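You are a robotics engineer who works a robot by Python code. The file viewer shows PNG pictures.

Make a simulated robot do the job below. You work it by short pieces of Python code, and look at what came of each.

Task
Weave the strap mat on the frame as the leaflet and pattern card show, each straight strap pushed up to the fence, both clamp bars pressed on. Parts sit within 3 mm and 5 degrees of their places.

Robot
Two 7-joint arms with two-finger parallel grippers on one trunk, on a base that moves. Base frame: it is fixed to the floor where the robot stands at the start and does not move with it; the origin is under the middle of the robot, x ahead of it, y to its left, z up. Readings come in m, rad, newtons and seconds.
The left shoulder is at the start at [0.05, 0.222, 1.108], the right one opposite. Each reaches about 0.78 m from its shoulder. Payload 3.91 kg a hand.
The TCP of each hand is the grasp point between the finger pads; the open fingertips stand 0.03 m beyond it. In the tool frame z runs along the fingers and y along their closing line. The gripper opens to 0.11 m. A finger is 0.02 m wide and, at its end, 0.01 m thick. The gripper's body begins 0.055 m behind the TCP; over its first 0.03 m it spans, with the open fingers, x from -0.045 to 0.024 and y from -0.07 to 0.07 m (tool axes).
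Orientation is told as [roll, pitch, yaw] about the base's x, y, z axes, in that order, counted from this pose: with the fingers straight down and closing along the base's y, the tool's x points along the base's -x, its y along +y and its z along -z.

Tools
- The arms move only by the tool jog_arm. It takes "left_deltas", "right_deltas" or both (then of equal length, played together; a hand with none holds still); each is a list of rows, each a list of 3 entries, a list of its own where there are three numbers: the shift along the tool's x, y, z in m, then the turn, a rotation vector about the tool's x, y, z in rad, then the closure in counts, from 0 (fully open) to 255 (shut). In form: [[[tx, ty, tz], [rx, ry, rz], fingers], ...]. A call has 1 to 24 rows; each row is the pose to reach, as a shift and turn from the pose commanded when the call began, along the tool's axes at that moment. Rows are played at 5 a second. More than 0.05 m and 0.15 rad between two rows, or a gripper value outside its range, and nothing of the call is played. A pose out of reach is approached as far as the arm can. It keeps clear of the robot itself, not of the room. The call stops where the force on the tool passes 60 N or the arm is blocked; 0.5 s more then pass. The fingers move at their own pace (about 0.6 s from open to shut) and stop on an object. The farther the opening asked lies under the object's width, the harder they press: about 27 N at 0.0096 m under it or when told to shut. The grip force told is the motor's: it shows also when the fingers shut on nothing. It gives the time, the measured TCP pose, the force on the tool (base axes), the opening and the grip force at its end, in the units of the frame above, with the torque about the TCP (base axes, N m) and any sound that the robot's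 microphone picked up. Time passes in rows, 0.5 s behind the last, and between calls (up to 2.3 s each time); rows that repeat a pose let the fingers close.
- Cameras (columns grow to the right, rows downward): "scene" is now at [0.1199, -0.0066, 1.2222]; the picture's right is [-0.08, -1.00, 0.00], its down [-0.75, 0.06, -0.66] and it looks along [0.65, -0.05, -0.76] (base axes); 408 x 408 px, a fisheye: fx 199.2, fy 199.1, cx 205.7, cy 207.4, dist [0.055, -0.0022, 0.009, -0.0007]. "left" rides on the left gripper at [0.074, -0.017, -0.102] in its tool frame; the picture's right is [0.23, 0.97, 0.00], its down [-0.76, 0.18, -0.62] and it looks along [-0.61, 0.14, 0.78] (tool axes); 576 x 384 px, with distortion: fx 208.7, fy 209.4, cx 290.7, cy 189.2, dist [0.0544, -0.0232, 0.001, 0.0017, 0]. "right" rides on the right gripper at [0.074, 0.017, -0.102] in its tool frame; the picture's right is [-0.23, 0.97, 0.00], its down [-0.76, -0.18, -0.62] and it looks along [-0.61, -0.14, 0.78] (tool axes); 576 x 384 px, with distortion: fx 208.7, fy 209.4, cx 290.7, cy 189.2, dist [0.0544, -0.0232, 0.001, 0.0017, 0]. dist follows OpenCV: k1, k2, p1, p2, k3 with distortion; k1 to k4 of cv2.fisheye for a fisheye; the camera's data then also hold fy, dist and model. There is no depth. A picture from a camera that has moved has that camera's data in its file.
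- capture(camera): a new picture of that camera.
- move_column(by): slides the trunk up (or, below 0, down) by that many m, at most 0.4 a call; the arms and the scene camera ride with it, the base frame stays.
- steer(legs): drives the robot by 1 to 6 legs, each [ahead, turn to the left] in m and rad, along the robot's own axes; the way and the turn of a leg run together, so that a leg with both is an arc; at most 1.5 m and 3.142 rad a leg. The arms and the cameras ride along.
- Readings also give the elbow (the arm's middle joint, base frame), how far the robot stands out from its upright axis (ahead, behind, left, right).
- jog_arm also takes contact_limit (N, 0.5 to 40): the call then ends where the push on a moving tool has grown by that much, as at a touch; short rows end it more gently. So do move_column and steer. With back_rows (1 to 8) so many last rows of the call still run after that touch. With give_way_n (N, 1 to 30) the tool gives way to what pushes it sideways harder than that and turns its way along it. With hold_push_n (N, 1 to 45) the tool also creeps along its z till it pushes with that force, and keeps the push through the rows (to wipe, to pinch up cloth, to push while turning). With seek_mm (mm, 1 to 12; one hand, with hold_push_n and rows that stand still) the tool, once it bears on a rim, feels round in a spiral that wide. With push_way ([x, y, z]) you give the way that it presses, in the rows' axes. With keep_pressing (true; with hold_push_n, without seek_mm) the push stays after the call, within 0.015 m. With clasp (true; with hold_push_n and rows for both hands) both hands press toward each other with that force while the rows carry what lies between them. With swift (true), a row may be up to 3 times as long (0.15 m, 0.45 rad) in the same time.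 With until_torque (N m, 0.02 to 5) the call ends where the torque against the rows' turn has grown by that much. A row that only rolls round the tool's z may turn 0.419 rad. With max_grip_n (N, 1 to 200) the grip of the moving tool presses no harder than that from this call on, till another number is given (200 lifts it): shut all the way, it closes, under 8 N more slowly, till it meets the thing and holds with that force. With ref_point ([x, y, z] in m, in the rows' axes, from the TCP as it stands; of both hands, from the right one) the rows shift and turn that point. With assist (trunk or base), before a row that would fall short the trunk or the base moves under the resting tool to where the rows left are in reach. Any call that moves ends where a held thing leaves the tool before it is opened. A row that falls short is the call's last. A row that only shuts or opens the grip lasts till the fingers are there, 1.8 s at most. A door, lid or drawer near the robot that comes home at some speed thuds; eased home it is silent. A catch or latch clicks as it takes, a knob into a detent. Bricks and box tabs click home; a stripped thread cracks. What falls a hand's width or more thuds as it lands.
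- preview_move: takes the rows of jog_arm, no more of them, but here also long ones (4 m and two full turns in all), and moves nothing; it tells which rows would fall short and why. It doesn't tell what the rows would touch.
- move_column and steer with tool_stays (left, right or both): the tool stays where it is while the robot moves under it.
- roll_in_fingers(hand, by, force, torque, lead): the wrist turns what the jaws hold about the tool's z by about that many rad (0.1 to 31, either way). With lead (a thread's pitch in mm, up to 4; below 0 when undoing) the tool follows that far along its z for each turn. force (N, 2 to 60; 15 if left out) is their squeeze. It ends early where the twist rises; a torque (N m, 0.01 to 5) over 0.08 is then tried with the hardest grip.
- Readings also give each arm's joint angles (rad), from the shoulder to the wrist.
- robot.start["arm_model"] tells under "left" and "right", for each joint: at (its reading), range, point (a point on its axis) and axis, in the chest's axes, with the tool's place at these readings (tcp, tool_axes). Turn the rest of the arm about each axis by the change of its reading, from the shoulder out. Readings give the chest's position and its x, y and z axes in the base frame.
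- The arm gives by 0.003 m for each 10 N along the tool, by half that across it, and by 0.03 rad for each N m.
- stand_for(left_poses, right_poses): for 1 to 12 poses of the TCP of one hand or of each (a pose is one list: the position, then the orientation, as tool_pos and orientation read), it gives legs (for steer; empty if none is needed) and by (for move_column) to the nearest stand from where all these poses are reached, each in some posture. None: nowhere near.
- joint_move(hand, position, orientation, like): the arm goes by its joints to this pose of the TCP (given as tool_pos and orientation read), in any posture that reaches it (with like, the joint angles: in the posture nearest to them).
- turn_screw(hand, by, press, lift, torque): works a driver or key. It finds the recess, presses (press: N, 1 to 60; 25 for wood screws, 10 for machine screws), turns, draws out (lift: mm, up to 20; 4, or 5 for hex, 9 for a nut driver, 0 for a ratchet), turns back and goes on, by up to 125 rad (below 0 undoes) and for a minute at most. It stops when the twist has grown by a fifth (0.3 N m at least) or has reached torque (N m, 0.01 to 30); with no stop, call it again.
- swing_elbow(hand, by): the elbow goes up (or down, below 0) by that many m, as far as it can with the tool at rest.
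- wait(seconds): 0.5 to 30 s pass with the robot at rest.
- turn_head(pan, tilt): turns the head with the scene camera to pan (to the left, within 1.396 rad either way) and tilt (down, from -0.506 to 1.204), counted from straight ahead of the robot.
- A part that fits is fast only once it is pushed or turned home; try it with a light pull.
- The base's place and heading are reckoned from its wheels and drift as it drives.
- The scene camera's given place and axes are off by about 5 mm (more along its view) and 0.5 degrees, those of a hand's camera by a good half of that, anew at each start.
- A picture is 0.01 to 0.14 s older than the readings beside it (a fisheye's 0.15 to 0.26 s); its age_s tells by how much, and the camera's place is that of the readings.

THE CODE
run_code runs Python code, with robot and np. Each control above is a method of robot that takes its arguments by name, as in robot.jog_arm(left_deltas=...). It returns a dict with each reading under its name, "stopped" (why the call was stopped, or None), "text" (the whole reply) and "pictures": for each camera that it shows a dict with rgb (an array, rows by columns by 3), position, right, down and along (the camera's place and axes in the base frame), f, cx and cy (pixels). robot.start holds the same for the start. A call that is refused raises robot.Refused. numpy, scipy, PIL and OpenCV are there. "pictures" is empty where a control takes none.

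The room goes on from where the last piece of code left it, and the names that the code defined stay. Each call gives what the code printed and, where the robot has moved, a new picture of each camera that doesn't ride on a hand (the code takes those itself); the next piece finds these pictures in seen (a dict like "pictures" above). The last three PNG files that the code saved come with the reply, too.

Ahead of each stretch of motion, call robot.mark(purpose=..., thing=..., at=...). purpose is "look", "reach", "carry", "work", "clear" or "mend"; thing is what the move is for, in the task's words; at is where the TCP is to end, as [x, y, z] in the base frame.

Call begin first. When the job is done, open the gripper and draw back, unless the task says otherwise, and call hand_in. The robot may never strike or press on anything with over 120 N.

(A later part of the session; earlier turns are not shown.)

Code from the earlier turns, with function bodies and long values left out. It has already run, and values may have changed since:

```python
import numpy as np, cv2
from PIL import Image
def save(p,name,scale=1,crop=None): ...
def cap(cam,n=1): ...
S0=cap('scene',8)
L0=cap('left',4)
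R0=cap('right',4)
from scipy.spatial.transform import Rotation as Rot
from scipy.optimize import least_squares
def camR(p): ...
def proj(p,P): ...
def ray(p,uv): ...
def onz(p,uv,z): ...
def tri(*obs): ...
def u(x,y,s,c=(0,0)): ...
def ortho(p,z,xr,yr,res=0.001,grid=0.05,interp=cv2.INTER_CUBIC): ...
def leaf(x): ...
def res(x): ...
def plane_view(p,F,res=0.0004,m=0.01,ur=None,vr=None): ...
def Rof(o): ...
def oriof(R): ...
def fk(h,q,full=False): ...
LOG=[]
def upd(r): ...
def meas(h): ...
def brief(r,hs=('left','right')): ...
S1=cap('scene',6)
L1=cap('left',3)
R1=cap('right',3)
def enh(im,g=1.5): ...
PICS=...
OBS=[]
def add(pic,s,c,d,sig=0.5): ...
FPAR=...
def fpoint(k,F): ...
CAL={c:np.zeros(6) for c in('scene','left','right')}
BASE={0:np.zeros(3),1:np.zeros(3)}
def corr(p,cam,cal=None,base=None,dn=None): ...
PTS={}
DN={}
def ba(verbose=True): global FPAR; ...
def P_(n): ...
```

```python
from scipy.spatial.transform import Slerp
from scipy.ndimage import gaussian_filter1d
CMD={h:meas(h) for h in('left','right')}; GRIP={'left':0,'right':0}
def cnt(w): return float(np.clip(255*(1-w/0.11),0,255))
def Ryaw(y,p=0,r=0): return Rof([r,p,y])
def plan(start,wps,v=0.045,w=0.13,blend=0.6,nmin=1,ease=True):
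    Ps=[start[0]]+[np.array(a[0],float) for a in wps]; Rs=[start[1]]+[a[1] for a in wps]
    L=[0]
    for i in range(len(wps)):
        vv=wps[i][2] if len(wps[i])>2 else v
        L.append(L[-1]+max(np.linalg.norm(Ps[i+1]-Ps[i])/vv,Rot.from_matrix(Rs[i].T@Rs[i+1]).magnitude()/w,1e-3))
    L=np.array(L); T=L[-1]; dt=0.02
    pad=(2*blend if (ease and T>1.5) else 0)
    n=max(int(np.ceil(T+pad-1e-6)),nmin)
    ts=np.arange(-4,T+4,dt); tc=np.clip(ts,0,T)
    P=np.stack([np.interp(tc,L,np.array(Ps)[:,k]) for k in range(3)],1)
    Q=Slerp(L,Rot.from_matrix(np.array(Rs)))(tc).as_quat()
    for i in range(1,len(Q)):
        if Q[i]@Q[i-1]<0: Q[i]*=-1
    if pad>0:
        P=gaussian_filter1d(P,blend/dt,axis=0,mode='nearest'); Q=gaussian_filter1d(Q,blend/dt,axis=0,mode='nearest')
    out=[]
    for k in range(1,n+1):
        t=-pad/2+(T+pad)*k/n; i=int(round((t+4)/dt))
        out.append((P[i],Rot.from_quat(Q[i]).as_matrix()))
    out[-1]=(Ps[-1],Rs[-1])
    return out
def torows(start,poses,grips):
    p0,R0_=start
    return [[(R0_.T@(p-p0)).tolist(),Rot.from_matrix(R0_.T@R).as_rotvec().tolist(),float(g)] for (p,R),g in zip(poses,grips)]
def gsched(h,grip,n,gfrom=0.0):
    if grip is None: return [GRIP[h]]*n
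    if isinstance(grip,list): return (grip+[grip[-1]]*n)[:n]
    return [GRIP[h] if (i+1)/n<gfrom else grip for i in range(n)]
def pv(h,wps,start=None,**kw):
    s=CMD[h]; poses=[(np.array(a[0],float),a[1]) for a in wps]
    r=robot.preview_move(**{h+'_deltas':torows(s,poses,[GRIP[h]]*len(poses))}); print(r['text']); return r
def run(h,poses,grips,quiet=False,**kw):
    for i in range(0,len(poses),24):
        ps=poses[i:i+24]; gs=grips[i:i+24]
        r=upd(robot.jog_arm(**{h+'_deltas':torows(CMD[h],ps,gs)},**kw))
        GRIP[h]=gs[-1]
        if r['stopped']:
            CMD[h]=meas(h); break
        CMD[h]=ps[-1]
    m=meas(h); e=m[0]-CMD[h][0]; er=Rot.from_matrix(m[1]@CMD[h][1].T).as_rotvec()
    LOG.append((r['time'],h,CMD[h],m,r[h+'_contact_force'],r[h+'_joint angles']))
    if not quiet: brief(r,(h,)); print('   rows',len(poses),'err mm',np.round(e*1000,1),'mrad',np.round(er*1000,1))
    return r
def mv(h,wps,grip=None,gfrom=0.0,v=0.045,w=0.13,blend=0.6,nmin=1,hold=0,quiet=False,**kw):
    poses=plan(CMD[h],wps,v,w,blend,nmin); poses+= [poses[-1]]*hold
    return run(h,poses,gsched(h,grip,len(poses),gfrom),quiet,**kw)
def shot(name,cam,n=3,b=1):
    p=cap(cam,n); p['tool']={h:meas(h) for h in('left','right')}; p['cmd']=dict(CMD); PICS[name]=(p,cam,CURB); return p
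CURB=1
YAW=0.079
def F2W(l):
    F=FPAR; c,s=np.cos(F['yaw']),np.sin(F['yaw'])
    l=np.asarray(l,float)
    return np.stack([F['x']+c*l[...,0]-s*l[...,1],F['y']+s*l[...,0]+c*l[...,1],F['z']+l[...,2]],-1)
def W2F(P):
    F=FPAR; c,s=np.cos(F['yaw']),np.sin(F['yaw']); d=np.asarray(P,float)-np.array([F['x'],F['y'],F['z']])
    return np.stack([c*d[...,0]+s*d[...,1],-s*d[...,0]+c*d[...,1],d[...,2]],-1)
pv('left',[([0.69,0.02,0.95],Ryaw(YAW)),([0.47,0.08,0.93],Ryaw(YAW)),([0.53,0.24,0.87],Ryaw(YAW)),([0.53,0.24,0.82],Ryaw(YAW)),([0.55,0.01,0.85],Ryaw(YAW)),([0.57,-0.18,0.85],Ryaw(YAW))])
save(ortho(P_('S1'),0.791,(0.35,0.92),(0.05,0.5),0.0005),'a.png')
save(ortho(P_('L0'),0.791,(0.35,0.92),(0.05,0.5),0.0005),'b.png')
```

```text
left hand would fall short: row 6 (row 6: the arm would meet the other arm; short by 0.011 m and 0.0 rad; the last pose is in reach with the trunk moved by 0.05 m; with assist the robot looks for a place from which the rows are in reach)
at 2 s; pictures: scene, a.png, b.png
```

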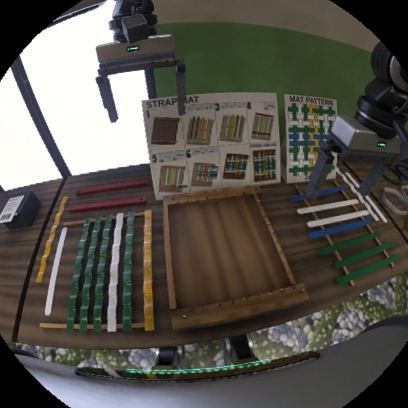

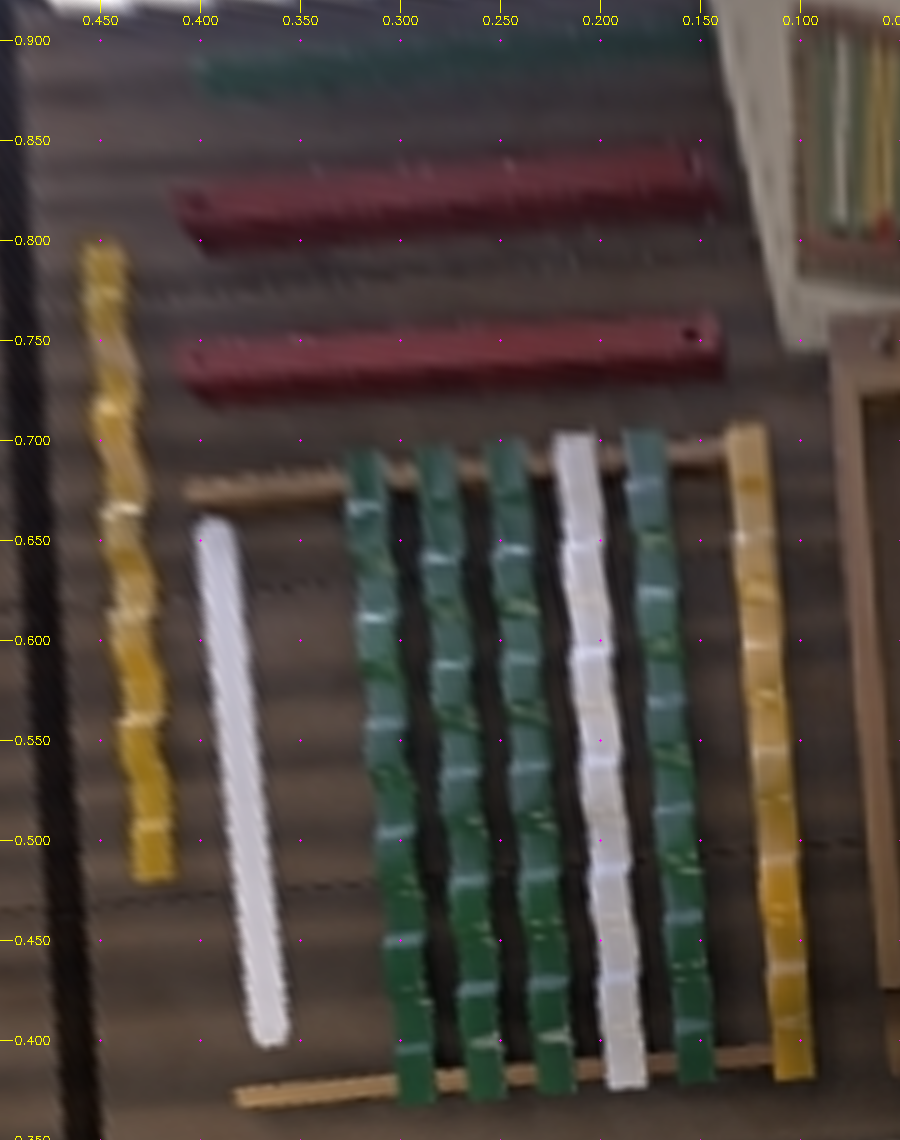

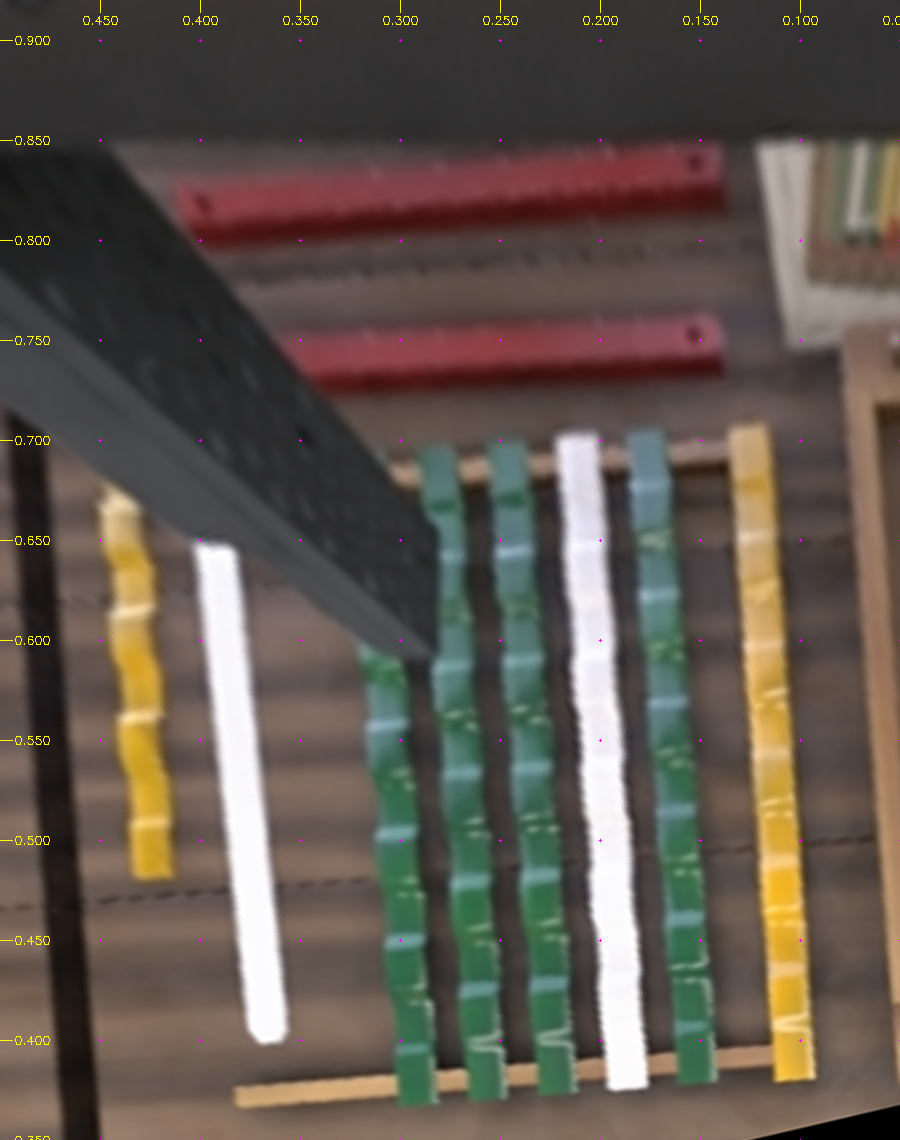

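```python
robot.mark(purpose='look',thing='back rail of the frame',at=[0.70,0.0,0.90])
r=mv('left',[([0.70,0.0,0.90],Ryaw(YAW))])
p=shot('L2','left',4); save(p,'a.png',2); save(p,'b.png',4,(30,20,380,230))
```

```text
t 3.8 stopped: None base [0.2059, 0.0021, 0.001] chest [0.2061, -0.0008, 1.1099]
  left [0.701, -0.0024, 0.8999] [0.001, -0.001, 0.077] F [0.2, -0.1, 0.5] T [0.01, 0.04, -0.05] open 0.11 grip 0.1 
    q [1.721, 0.12, -1.878, 1.255, -1.335, 1.347, -1.977] elbow [0.5538, 0.2395, 1.1478]
  >> left joints allow a turn about the tool's z of: [1.047, -5.236]
   rows 7 err mm [ 1.  -2.4 -0.1] mrad [ 1.1 -0.9 -2. ]
at 4 s; pictures: scene, a.png, b.png
```

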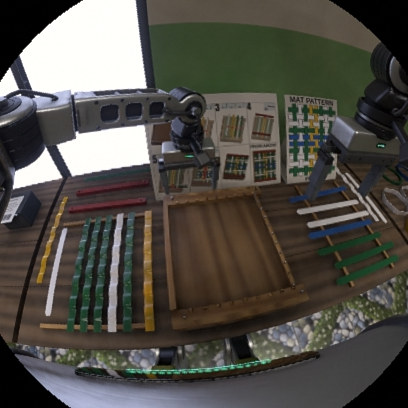

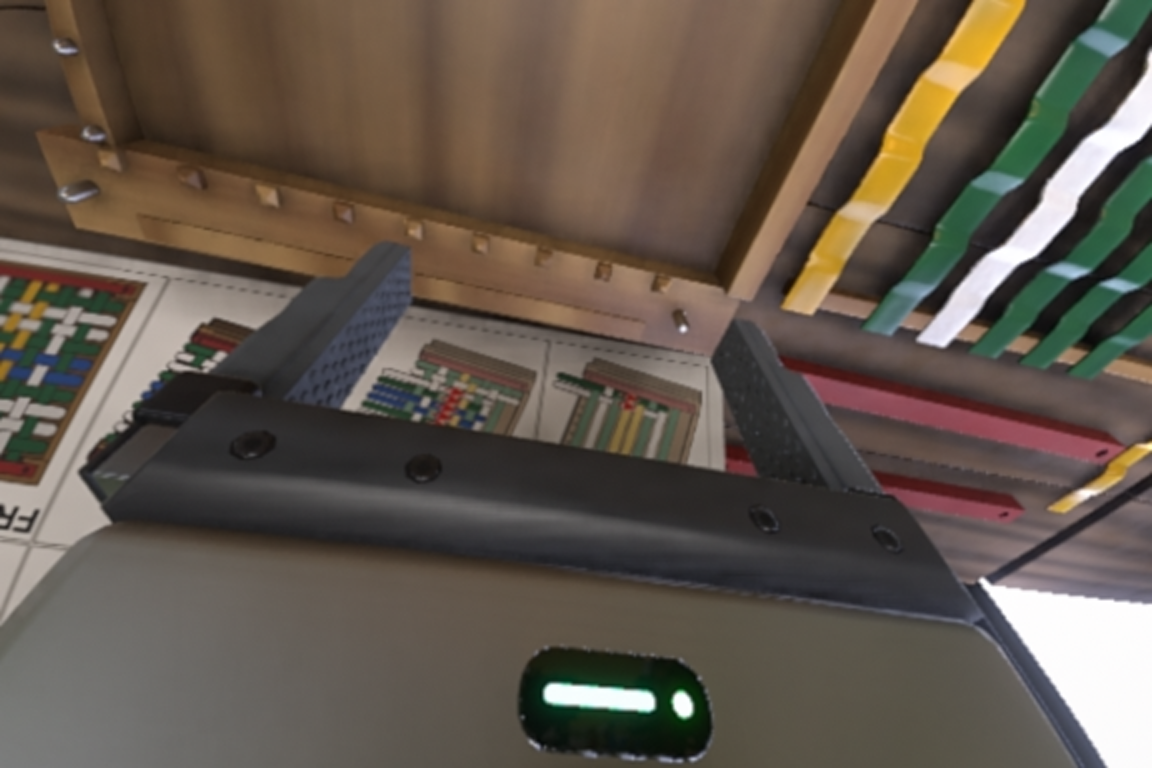

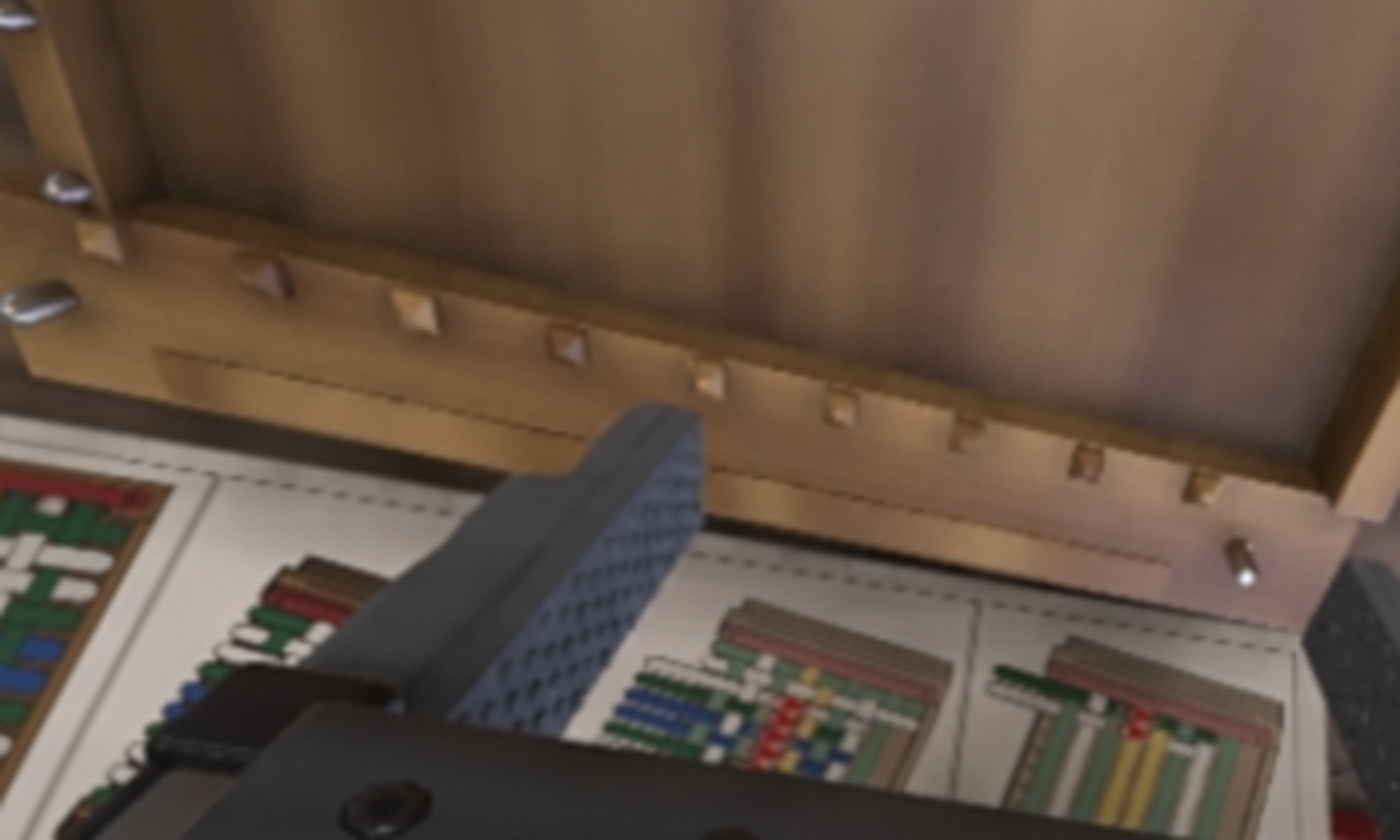

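```python
def camtool(p,h):
    P,R=p['tool'][h]; return R.T@(p['position']-P), R.T@camR(p).T
for n in ['L2']:
    print(camtool(PICS[n][0],'left'))
for pic,pos,o in [(L0,[0.4584, 0.0689, 1.1169],[0.001, 0.001, 0.002]),(L1,[0.6655, 0.0683, 1.1169],[0.001, 0.001, 0.0])]:
    pic['tool']={'left':(np.array(pos),Rof(o))}; print(camtool(pic,'left'))
p=cap('left',1); print(p['position']-PICS['L2'][0]['position'])
robot.mark(purpose='look',thing='front rail of the frame',at=[0.45,0.05,0.91])
r=mv('left',[([0.45,0.05,0.91],Ryaw(YAW))])
p=shot('L3','left',4); save(p,'a.png',2); save(p,'b.png',4,(0,0,350,210)); print(camtool(p,'left'))
```

```text
(array([ 0.0744, -0.0155, -0.1023]), array([[ 0.2258, -0.7613, -0.6078],
       [ 0.9742,  0.1753,  0.1424],
       [-0.0019, -0.6243,  0.7812]]))
(array([ 0.0752, -0.0187, -0.1025]), array([[ 0.2265, -0.7611, -0.6079],
       [ 0.974 ,  0.1788,  0.139 ],
       [ 0.0029, -0.6236,  0.7818]]))
(array([ 0.074 , -0.0183, -0.1031]), array([[ 0.2281, -0.7606, -0.6079],
       [ 0.9736,  0.1787,  0.1417],
       [ 0.0008, -0.6242,  0.7813]]))
[0. 0. 0.]
t 5.6 stopped: None base [0.2059, 0.0021, 0.001] chest [0.2062, 0.0004, 1.1085]
  left [0.4509, 0.0491, 0.9117] [0.001, -0.004, 0.077] F [-0.2, 1.0, -0.5] T [0.01, 0.0, -0.02] open 0.11 grip 0.1 
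    q [1.941, 0.353, -1.899, 2.361, -1.457, 1.194, -1.133] elbow [0.526, 0.3066, 1.2049]
  >> left joints allow a turn about the tool's z of: [1.745, -5.411]
   rows 7 err mm [ 0.9 -0.9  1.7] mrad [ 1.3 -3.9 -2. ]
(array([ 0.0749, -0.0166, -0.1021]), array([[ 0.2269, -0.762 , -0.6066],
       [ 0.9739,  0.1788,  0.1398],
       [ 0.002 , -0.6225,  0.7826]]))
at 6 s; pictures: scene, a.png, b.png
```

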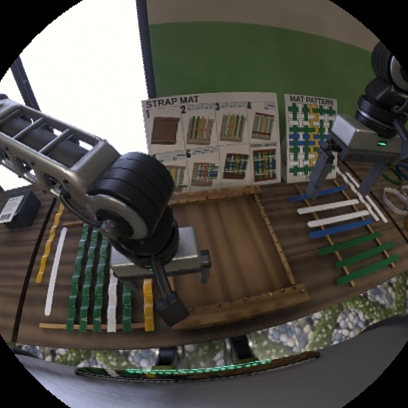

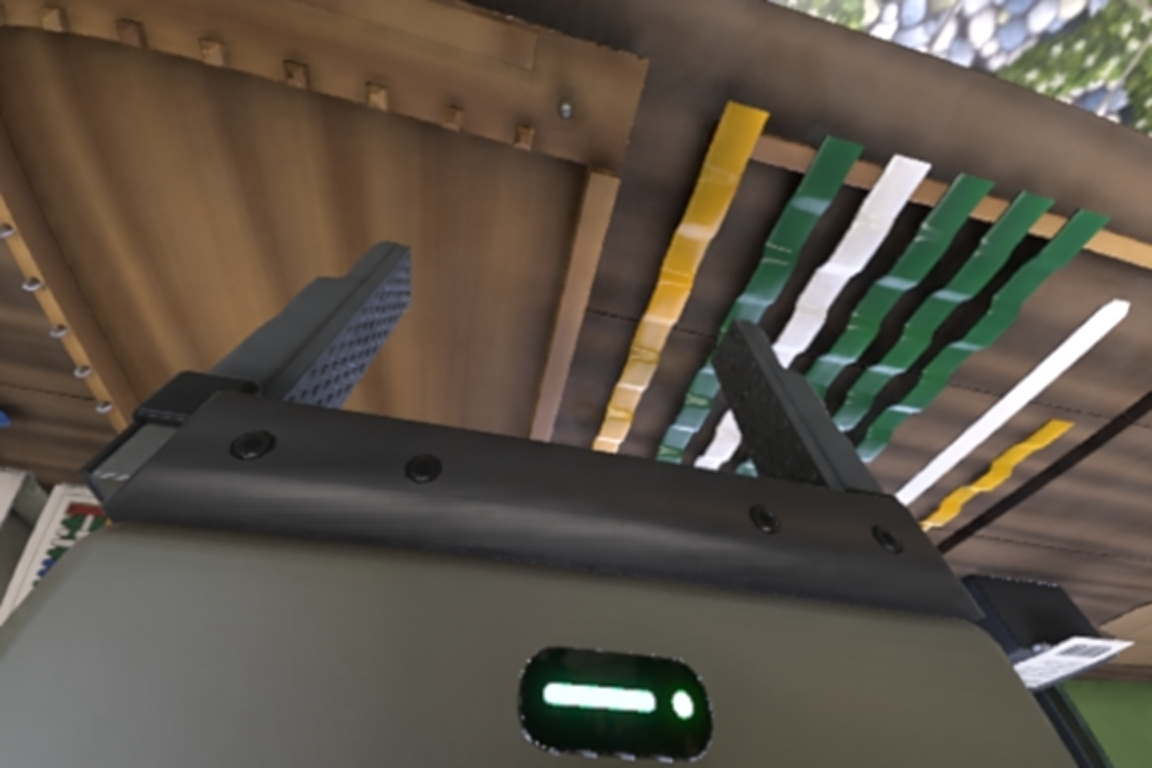

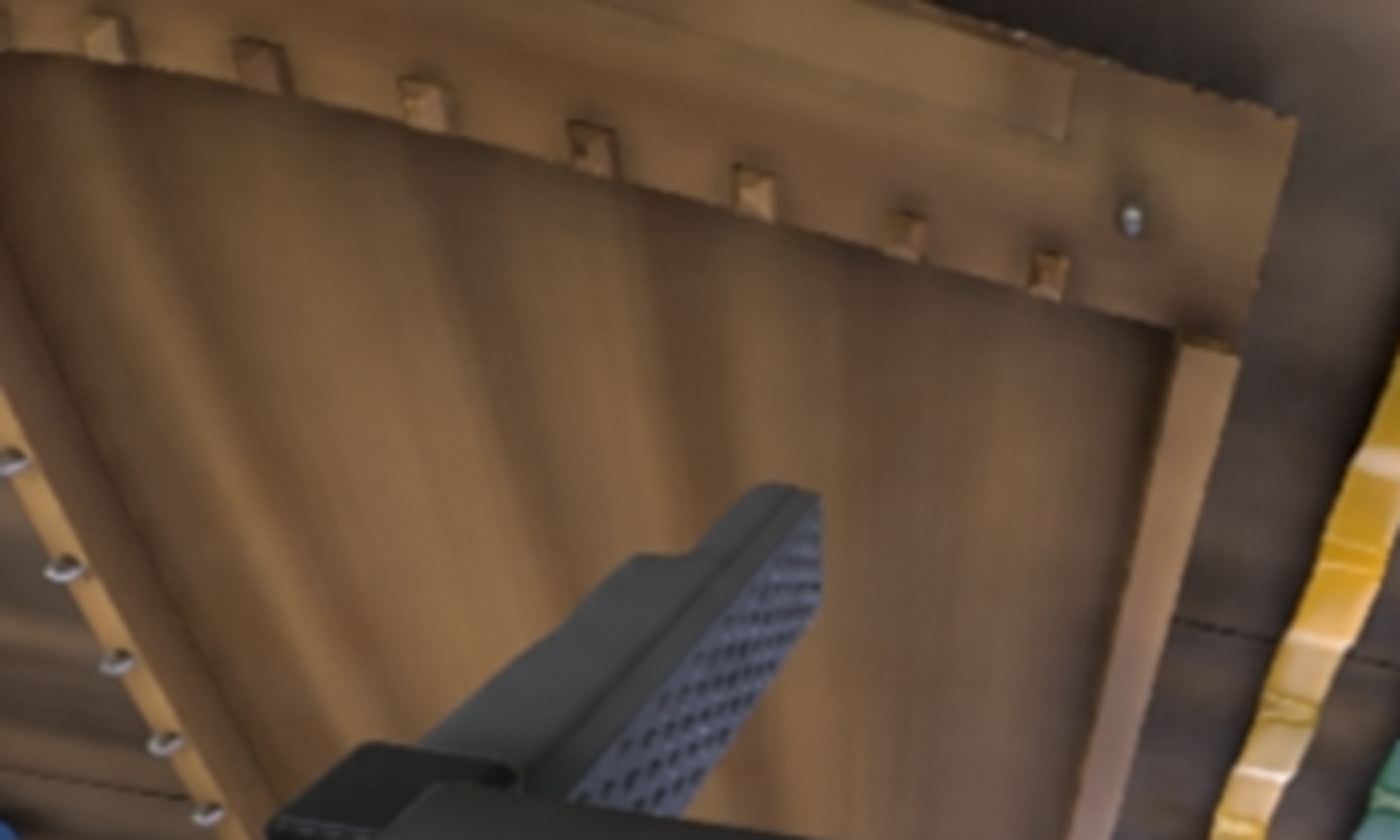

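```python
def zoom(n,crop,s,name,g=1.4):
    p=PICS[n][0]; a=p.get('rgbf',p['rgb'].astype(np.float32)); x0,y0,x1,y1=crop
    a=cv2.resize(a[y0:y1,x0:x1],None,fx=s,fy=s,interpolation=cv2.INTER_CUBIC)
    Image.fromarray(np.clip(a*g,0,255).astype(np.uint8)).save(name)
zoom('L2',(10,10,190,140),8,'a.png',1.6)
zoom('L2',(190,95,390,190),7,'b.png',1.5)
zoom('L2',(380,110,576,210),7,'c.png',1.1)
```

```text
at 6 s; pictures: a.png, b.png, c.png
```

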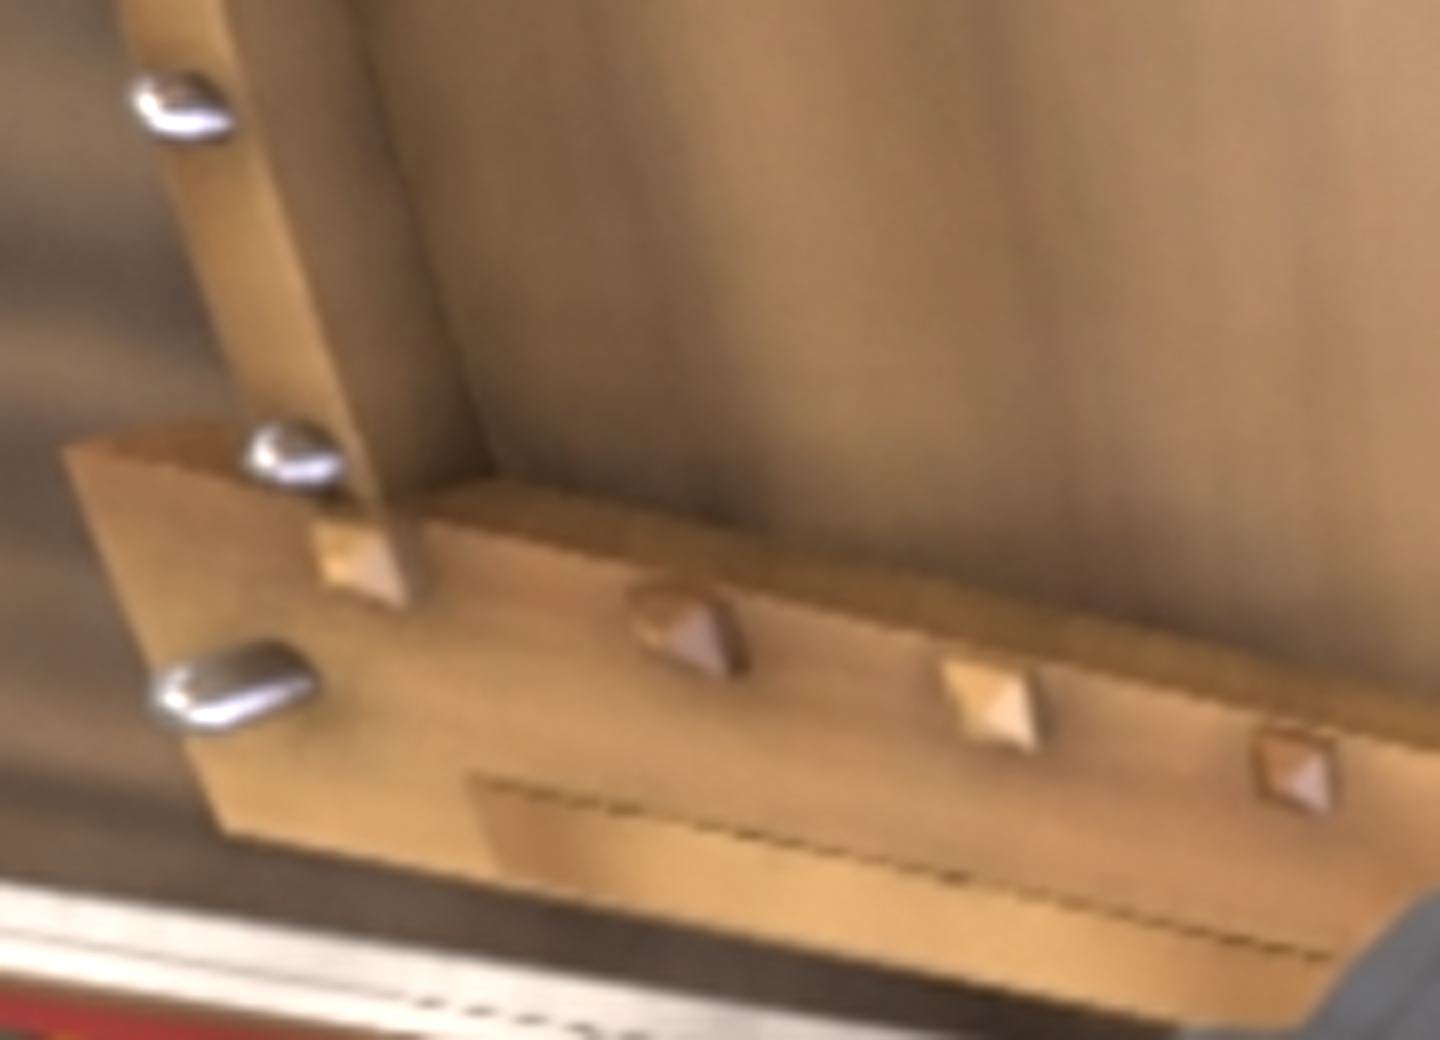

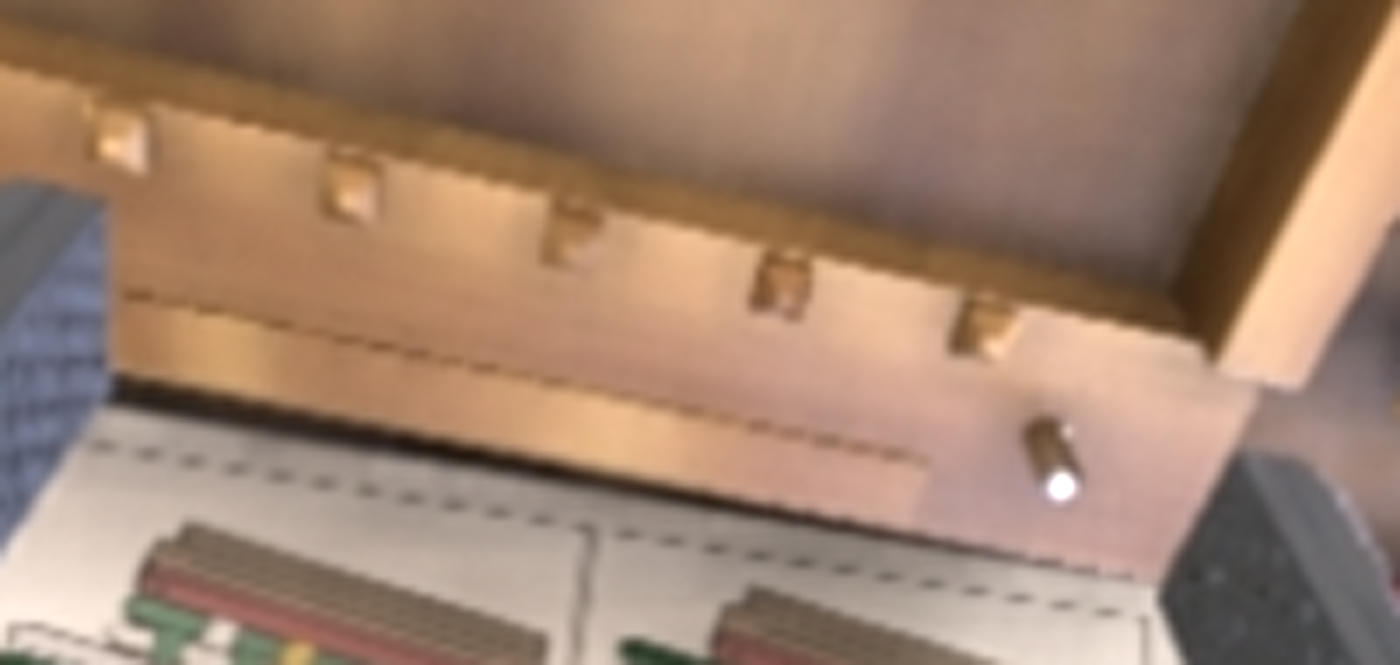

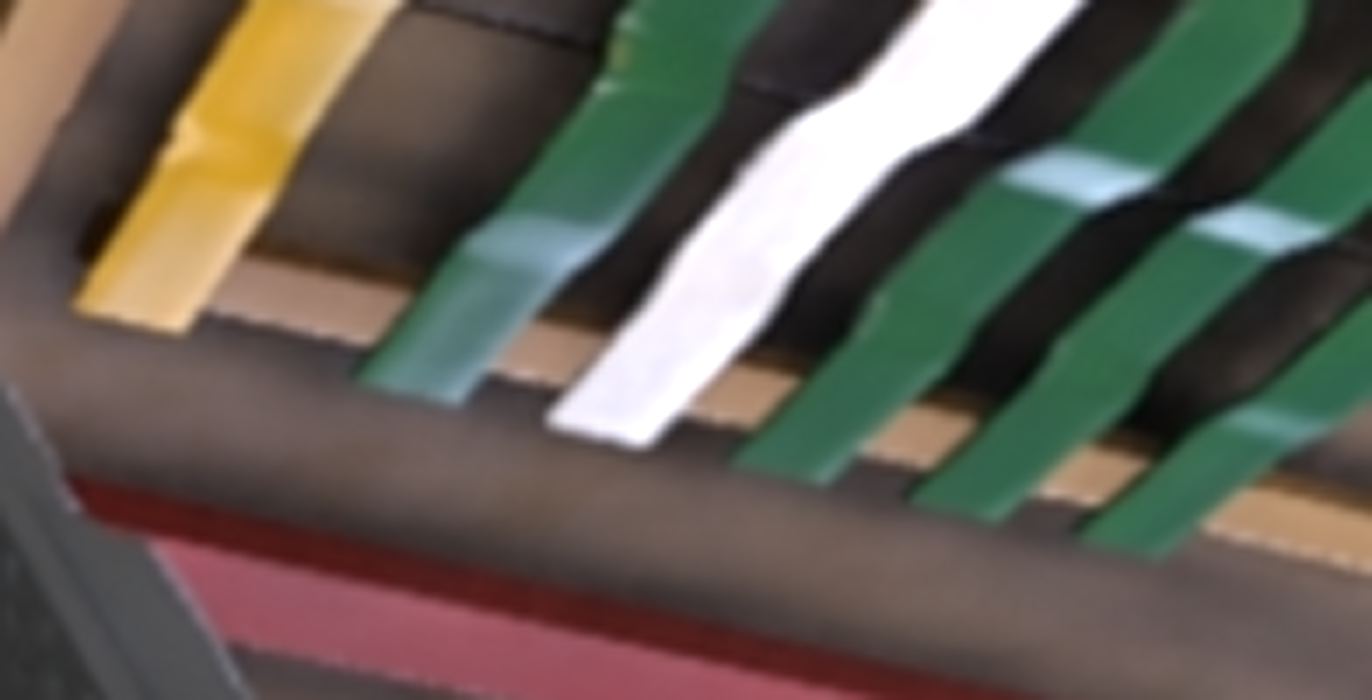

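```python
zoom('L3',(10,0,205,70),7,'a.png',1.6)
zoom('L3',(200,0,400,130),7,'b.png',1.5)
zoom('L3',(390,50,576,200),7,'c.png',1.1)
```

```text
at 6 s; pictures: a.png, b.png, c.png
```

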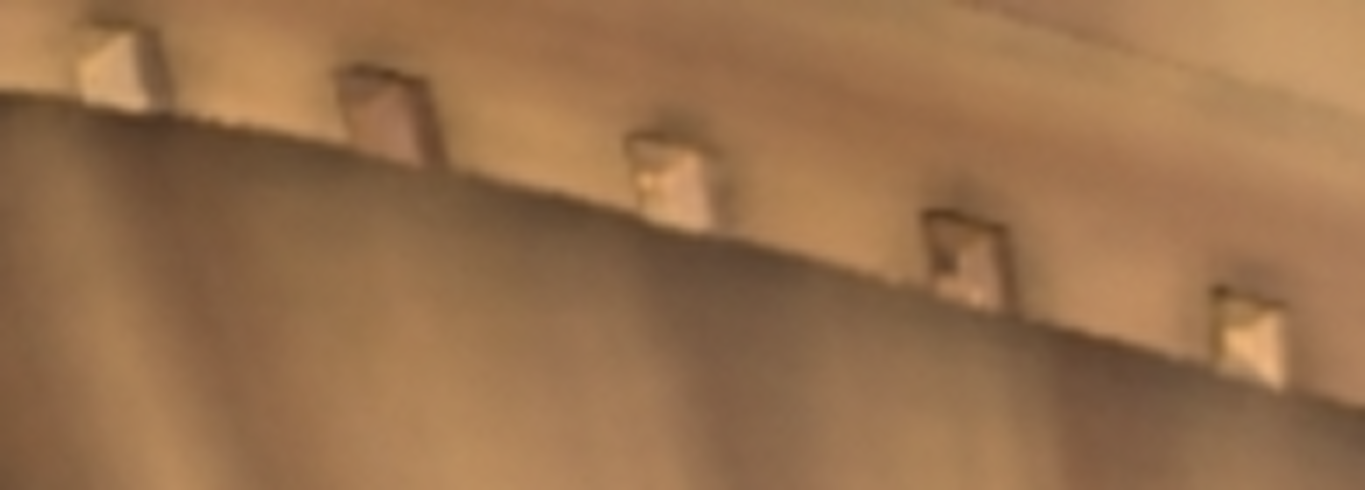

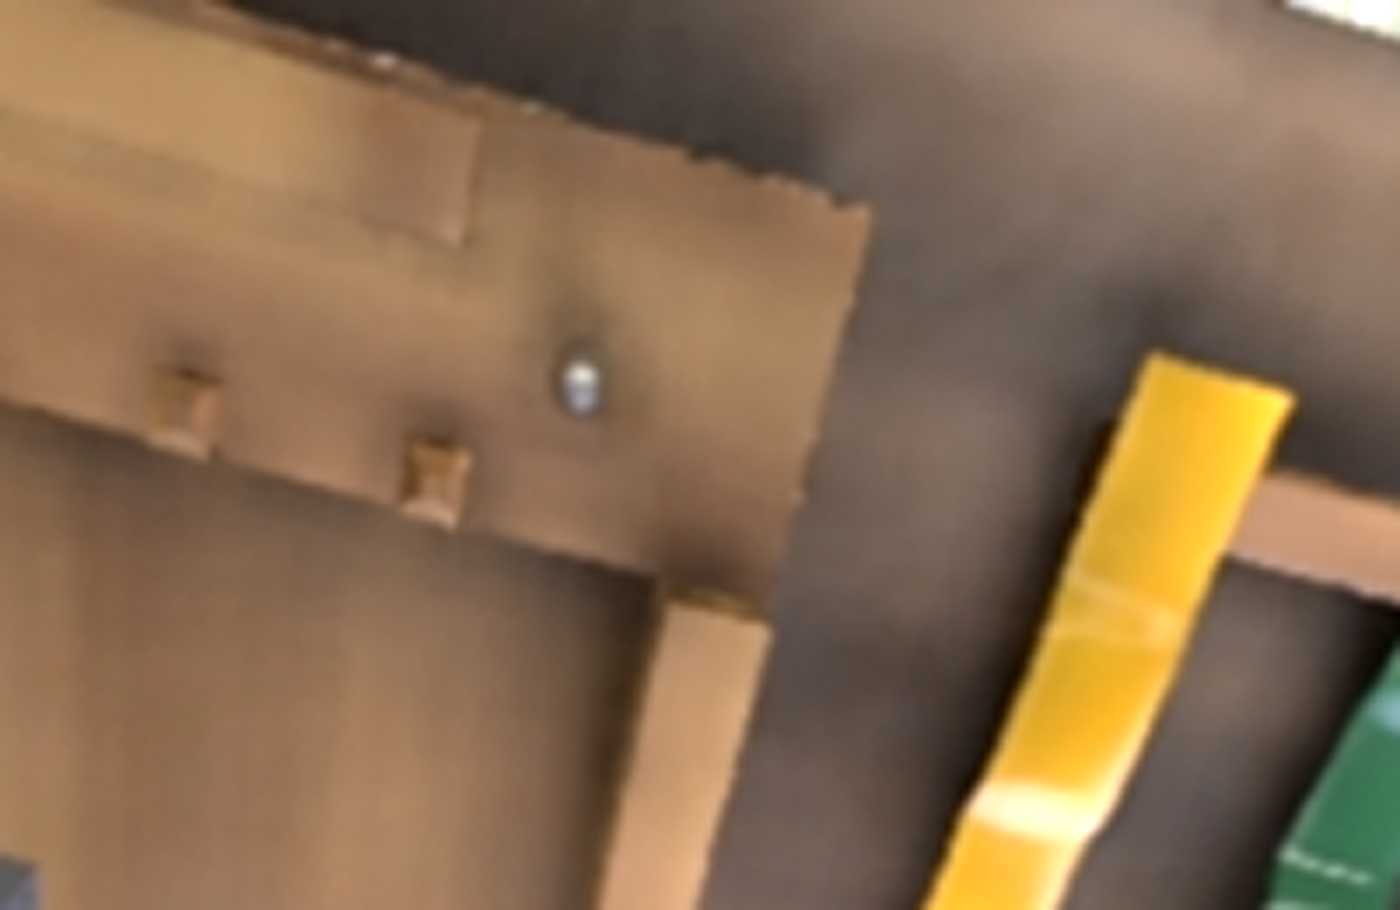

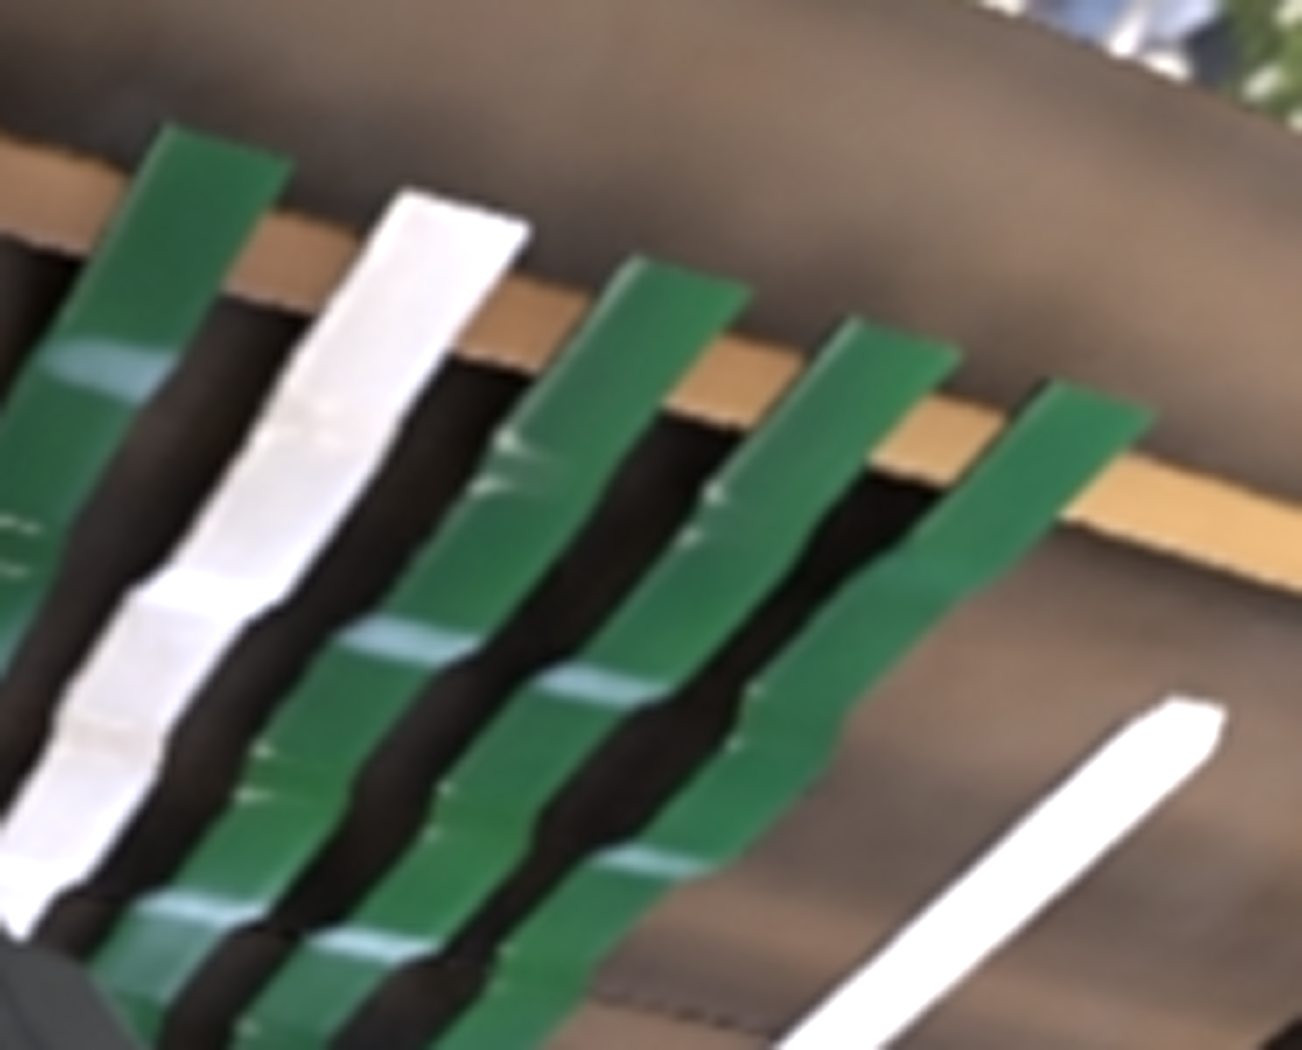

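```python
FPAR.update(ri=0.14,ro=0.176,vl=0.145,vr=0.14,li=0.165,lv=0.108,lz=0.002,fi=0.133,fz=0.01,flz=-0.03,gi=-0.108)
_fp0=fpoint
def fpoint(k,F):
    T={'cFL':[-F['ro'],F['vl'],0],'cFR':[-F['ro'],-F['vr'],0],'cBR':[F['ro'],-F['vr'],0],'cBL':[F['ro'],F['vl'],0],'iBR':[F['ri'],-F['vr'],0],'iFR':[-F['ri'],-F['vr'],0],
       'lBR':[F['li'],-F['lv'],F['lz']],'lBL':[F['li'],F['lv'],F['lz']],'lFL':[-F['li'],F['lv'],F['lz']],'loFL':[-F['ro'],F['lv'],F['lz']],
       'feBi':[F['ri'],F['fi'],F['fz']],'feBo':[F['ri'],F['vl'],F['fz']],'feFi':[-F['ri'],F['fi'],F['fz']],'feFo':[-F['ri'],F['vl'],F['fz']],
       'flBR':[F['ri'],F['gi'],F['flz']],'flBL':[F['ri'],F['fi'],F['flz']],'riFL':[-F['ri'],F['fi'],0]}
    if k in T:
        l=T[k]; c,s=np.cos(F['yaw']),np.sin(F['yaw'])
        return np.array([F['x']+c*l[0]-s*l[1],F['y']+s*l[0]+c*l[1],F['z']+l[2]])
    return _fp0(k,F)
add('L2',8,(10,10),{'g9':(183,108),'g10':(297,457),'BR':(192,697),'BR0':(283,672),'b8':(362,562),'b7':(688,628),'b6':(993,700),'b5':(1296,768),'iBR':(64,455),'cBR':(226,832),'lBR':(472,778),'flBR':(497,478)})
add('L2',7,(190,95),{'b4':(120,137),'b3':(352,187),'b2':(572,233),'b1':(782,284),'b0':(986,326),'BL':(1059,481),'BL0':(1047,437),'lBL':(928,463),'flBL':(1172,295),'feBi':(1220,372),'feBo':(1301,386)})
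add('L2',7,(380,110),{'yfR':(73,310),'yfL':(186,334),'g4fR':(357,381),'g4fL':(463,404),'wfR':(547,425),'wfL':(650,446),'g3fR':(733,467),'g3fL':(828,486),'g2fR':(910,505),'g2fL':(997,522),'g1fR':(1080,542),'g1fL':(1162,557)})
add('L3',7,(10,0),{'f6':(120,67),'f5':(388,115),'f4':(673,183),'f3':(968,260),'f2':(1250,338)})
add('L3',7,(200,0),{'f1':(184,413),'f0':(436,481),'FL':(580,388),'cFL':(871,211),'lFL':(462,243),'loFL':(478,121),'feFi':(667,598),'feFo':(771,626),'riFL':(661,578),'ynR':(1152,354),'ynL':(1297,397)})
add('L3',7,(390,50),{'g4nR':(168,123),'g4nL':(296,162),'wnR':(404,188),'wnL':(532,227),'g3nR':(636,256),'g3nL':(754,291),'g2nR':(853,317),'g2nL':(964,350),'g1nR':(1053,380),'g1nL':(1160,413)})
add('L3',4,(0,0),{'g4':(8,463),'g5':(64,570),'g6':(117,662),'g7':(165,743),'g8':(207,814)})
add('L0',5,(270,10),{'g4nR':(392,89),'g4nL':(449,101),'wnR':(495,108),'wnL':(552,120),'g3nR':(601,129),'g3nL':(655,140),'g2nR':(702,148),'g2nL':(756,158),'g1nR':(802,168),'g1nL':(855,177),'g4fR':(185,887),'g4fL':(223,891),'wfR':(248,898),'wfL':(286,901),'g3fR':(315,904),'g3fL':(352,907),'g2fR':(381,912),'g2fL':(417,915)})
add('L1',5,(300,0),{'g4fR':(177,544),'g4fL':(227,552),'wfR':(260,560),'wfL':(311,567),'g3fR':(348,573),'g3fL':(395,579),'g2fR':(432,585),'g2fL':(476,591),'g1fR':(513,597),'g1fL':(557,603)})
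add('L1',5,(105,0),{'iBR':(68,331),'cBR':(101,448),'cBL':(919,582)})
add('S1',8,(28,185),{'g4nR':(829,1168),'g4nL':(760,1170),'wnR':(706,1173),'wnL':(636,1174),'g3nR':(583,1173),'g3nL':(523,1173),'g2nR':(470,1173),'g2nL':(413,1172),'g1nR':(362,1172),'g1nL':(308,1171),'wfR':(766,221),'wfL':(711,227),'g4fR':(856,212),'g4fL':(801,218),'g3fR':(678,232),'g3fL':(626,238),'g2fR':(589,246),'g2fL':(544,251),'g1fR':(506,257),'g1fL':(464,261)},0.6)
add('R0',5,(305,55),{'iFR':(68,529),'feFi':(1002,284),'feFo':(1047,273)})
add('R1',4,(280,0),{'iFR':(53,38),'feBi':(895,612),'feBo':(930,605),'flBL':(858,592),'cBL':(890,668),'cBR':(233,809),'iBR':(221,762),'g4fR':(1085,542),'g4fL':(1135,533)})
r_=ba()
for s in ['g1','g2','g3','w','g4','y','ly']:
    n=(PTS[s+'nL']+PTS[s+'nR'])/2; f=(PTS[s+'fL']+PTS[s+'fR'])/2; d=f-n
    print(s,'centre',(n+f)/2,'len %.4f yaw %.4f'%(np.linalg.norm(d),np.arctan2(d[1],d[0])),'w %.4f %.4f'%(np.linalg.norm((PTS[s+'nL']-PTS[s+'nR'])[:2]),np.linalg.norm((PTS[s+'fL']-PTS[s+'fR'])[:2])),n[2],f[2])
```

```text
{'x': '0.5645±0.0019', 'y': '-0.0821±0.0015', 'yaw': '0.0793±0.0018', 'z': '0.8238±0.0023', 'pitch': '0.0271±0.0001', 'gp': '0.0270±0.0001', 'gv': '-0.1124±0.0003', 'gz': '0.0015±0.0004', 'pu': '0.1428±0.0003', 'pz': '0.0019±0.0004', 'pv': '-0.0001±0.0002', 'cu': '0.1562±0.0003', 'cv': '0.1225±0.0003', 'cz': '0.0101±0.0004', 'ri': '0.1390±0.0003', 'ro': '0.1757±0.0004', 'vl': '0.1482±0.0004', 'vr': '0.1359±0.0004', 'li': '0.1640±0.0004', 'lv': '0.1082±0.0004', 'lz': '0.0004±0.0006', 'fi': '0.1365±0.0004', 'fz': '0.0078±0.0005', 'flz': '-0.0136±0.0007', 'gi': '-0.1075±0.0006'}
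scene [ 0.0011 -0.0015  0.0001 -0.0007  0.0023  0.0039] [0.0019 0.0019 0.0026 0.0028 0.0028 0.0024]
left [ 0.0005 -0.      0.0009 -0.0005  0.0045 -0.0038] [0.0016 0.0015 0.0025 0.0018 0.0018 0.0017]
right [-0.0009 -0.001  -0.0023  0.0023 -0.0006  0.0009] [0.0016 0.0016 0.0025 0.0023 0.0022 0.0019]
{0: array([ 0.0039,  0.0013, -0.001 ]), 1: array([0., 0., 0.])}
L0 rms 0.26 [] [ 0.0002  0.0002  0.0002  0.0017 -0.0006  0.0004]
L1 rms 0.31 [('BR', [-1.2, 0.3])] [-0.0004  0.0003 -0.0001  0.0009  0.001  -0.0011]
L2 rms 0.37 [('BL', [0.3, -1.4]), ('feBi', [-1.1, -0.5])] [-0.0001 -0.0005 -0.0001 -0.0017  0.0004 -0.0002]
L3 rms 6.62 [('loFL', [0.4, -3.7]), ('riFL', [1.2, 0.3]), ('g4', [13.5, 25.6]), ('g5', [12.7, 22.2]), ('g6', [11.5, 19.5]), ('g7', [10.2, 16.9]), ('g8', [9.3, 14.7])] [ 0.0003  0.     -0.0001 -0.0008 -0.0011  0.0015]
R0 rms 0.34 [] [-0.0001 -0.      0.0002  0.0005  0.0001 -0.0005]
R1 rms 0.41 [('cBR', [0.8, 1.5])] [ 0.0001 -0.     -0.0002 -0.0005  0.0001  0.0004]
S0 rms 0.30 [] [-0.0001 -0.0002  0.0001 -0.0006 -0.     -0.0001]
S1 rms 0.23 [] [ 0.0001  0.0002 -0.0001  0.0006  0.      0.    ]
g1 centre [0.5286 0.3047 0.7936] len 0.3267 yaw 0.0819 w 0.0175 0.0189 0.7935074102860503 0.7936078223327038
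g2 centre [0.5316 0.2707 0.7927] len 0.3274 yaw 0.0863 w 0.0185 0.0194 0.7933767132457429 0.7920759286014974
g3 centre [0.5345 0.2359 0.7929] len 0.3271 yaw 0.0843 w 0.0182 0.0204 0.7932894279777654 0.7924849458381948
w centre [0.5371 0.2003 0.7933] len 0.3269 yaw 0.0829 w 0.0194 0.0213 0.7935166269728688 0.7930976629354332
g4 centre [0.5398 0.1662 0.7923] len 0.3265 yaw 0.0823 w 0.0192 0.0203 0.7925528790753222 0.7920910384722747
y centre [0.5417 0.1161 0.7922] len 0.3269 yaw 0.0723 w 0.0199 0.0196 0.7916479368949814 0.7926716408685972
ly centre [0.6455 0.4479 0.7817] len 0.3298 yaw 0.0903 w 0.0170 0.0192 0.7828748692519998 0.7805824023238959
at 6 s; pictures: none, as the robot has not moved
```

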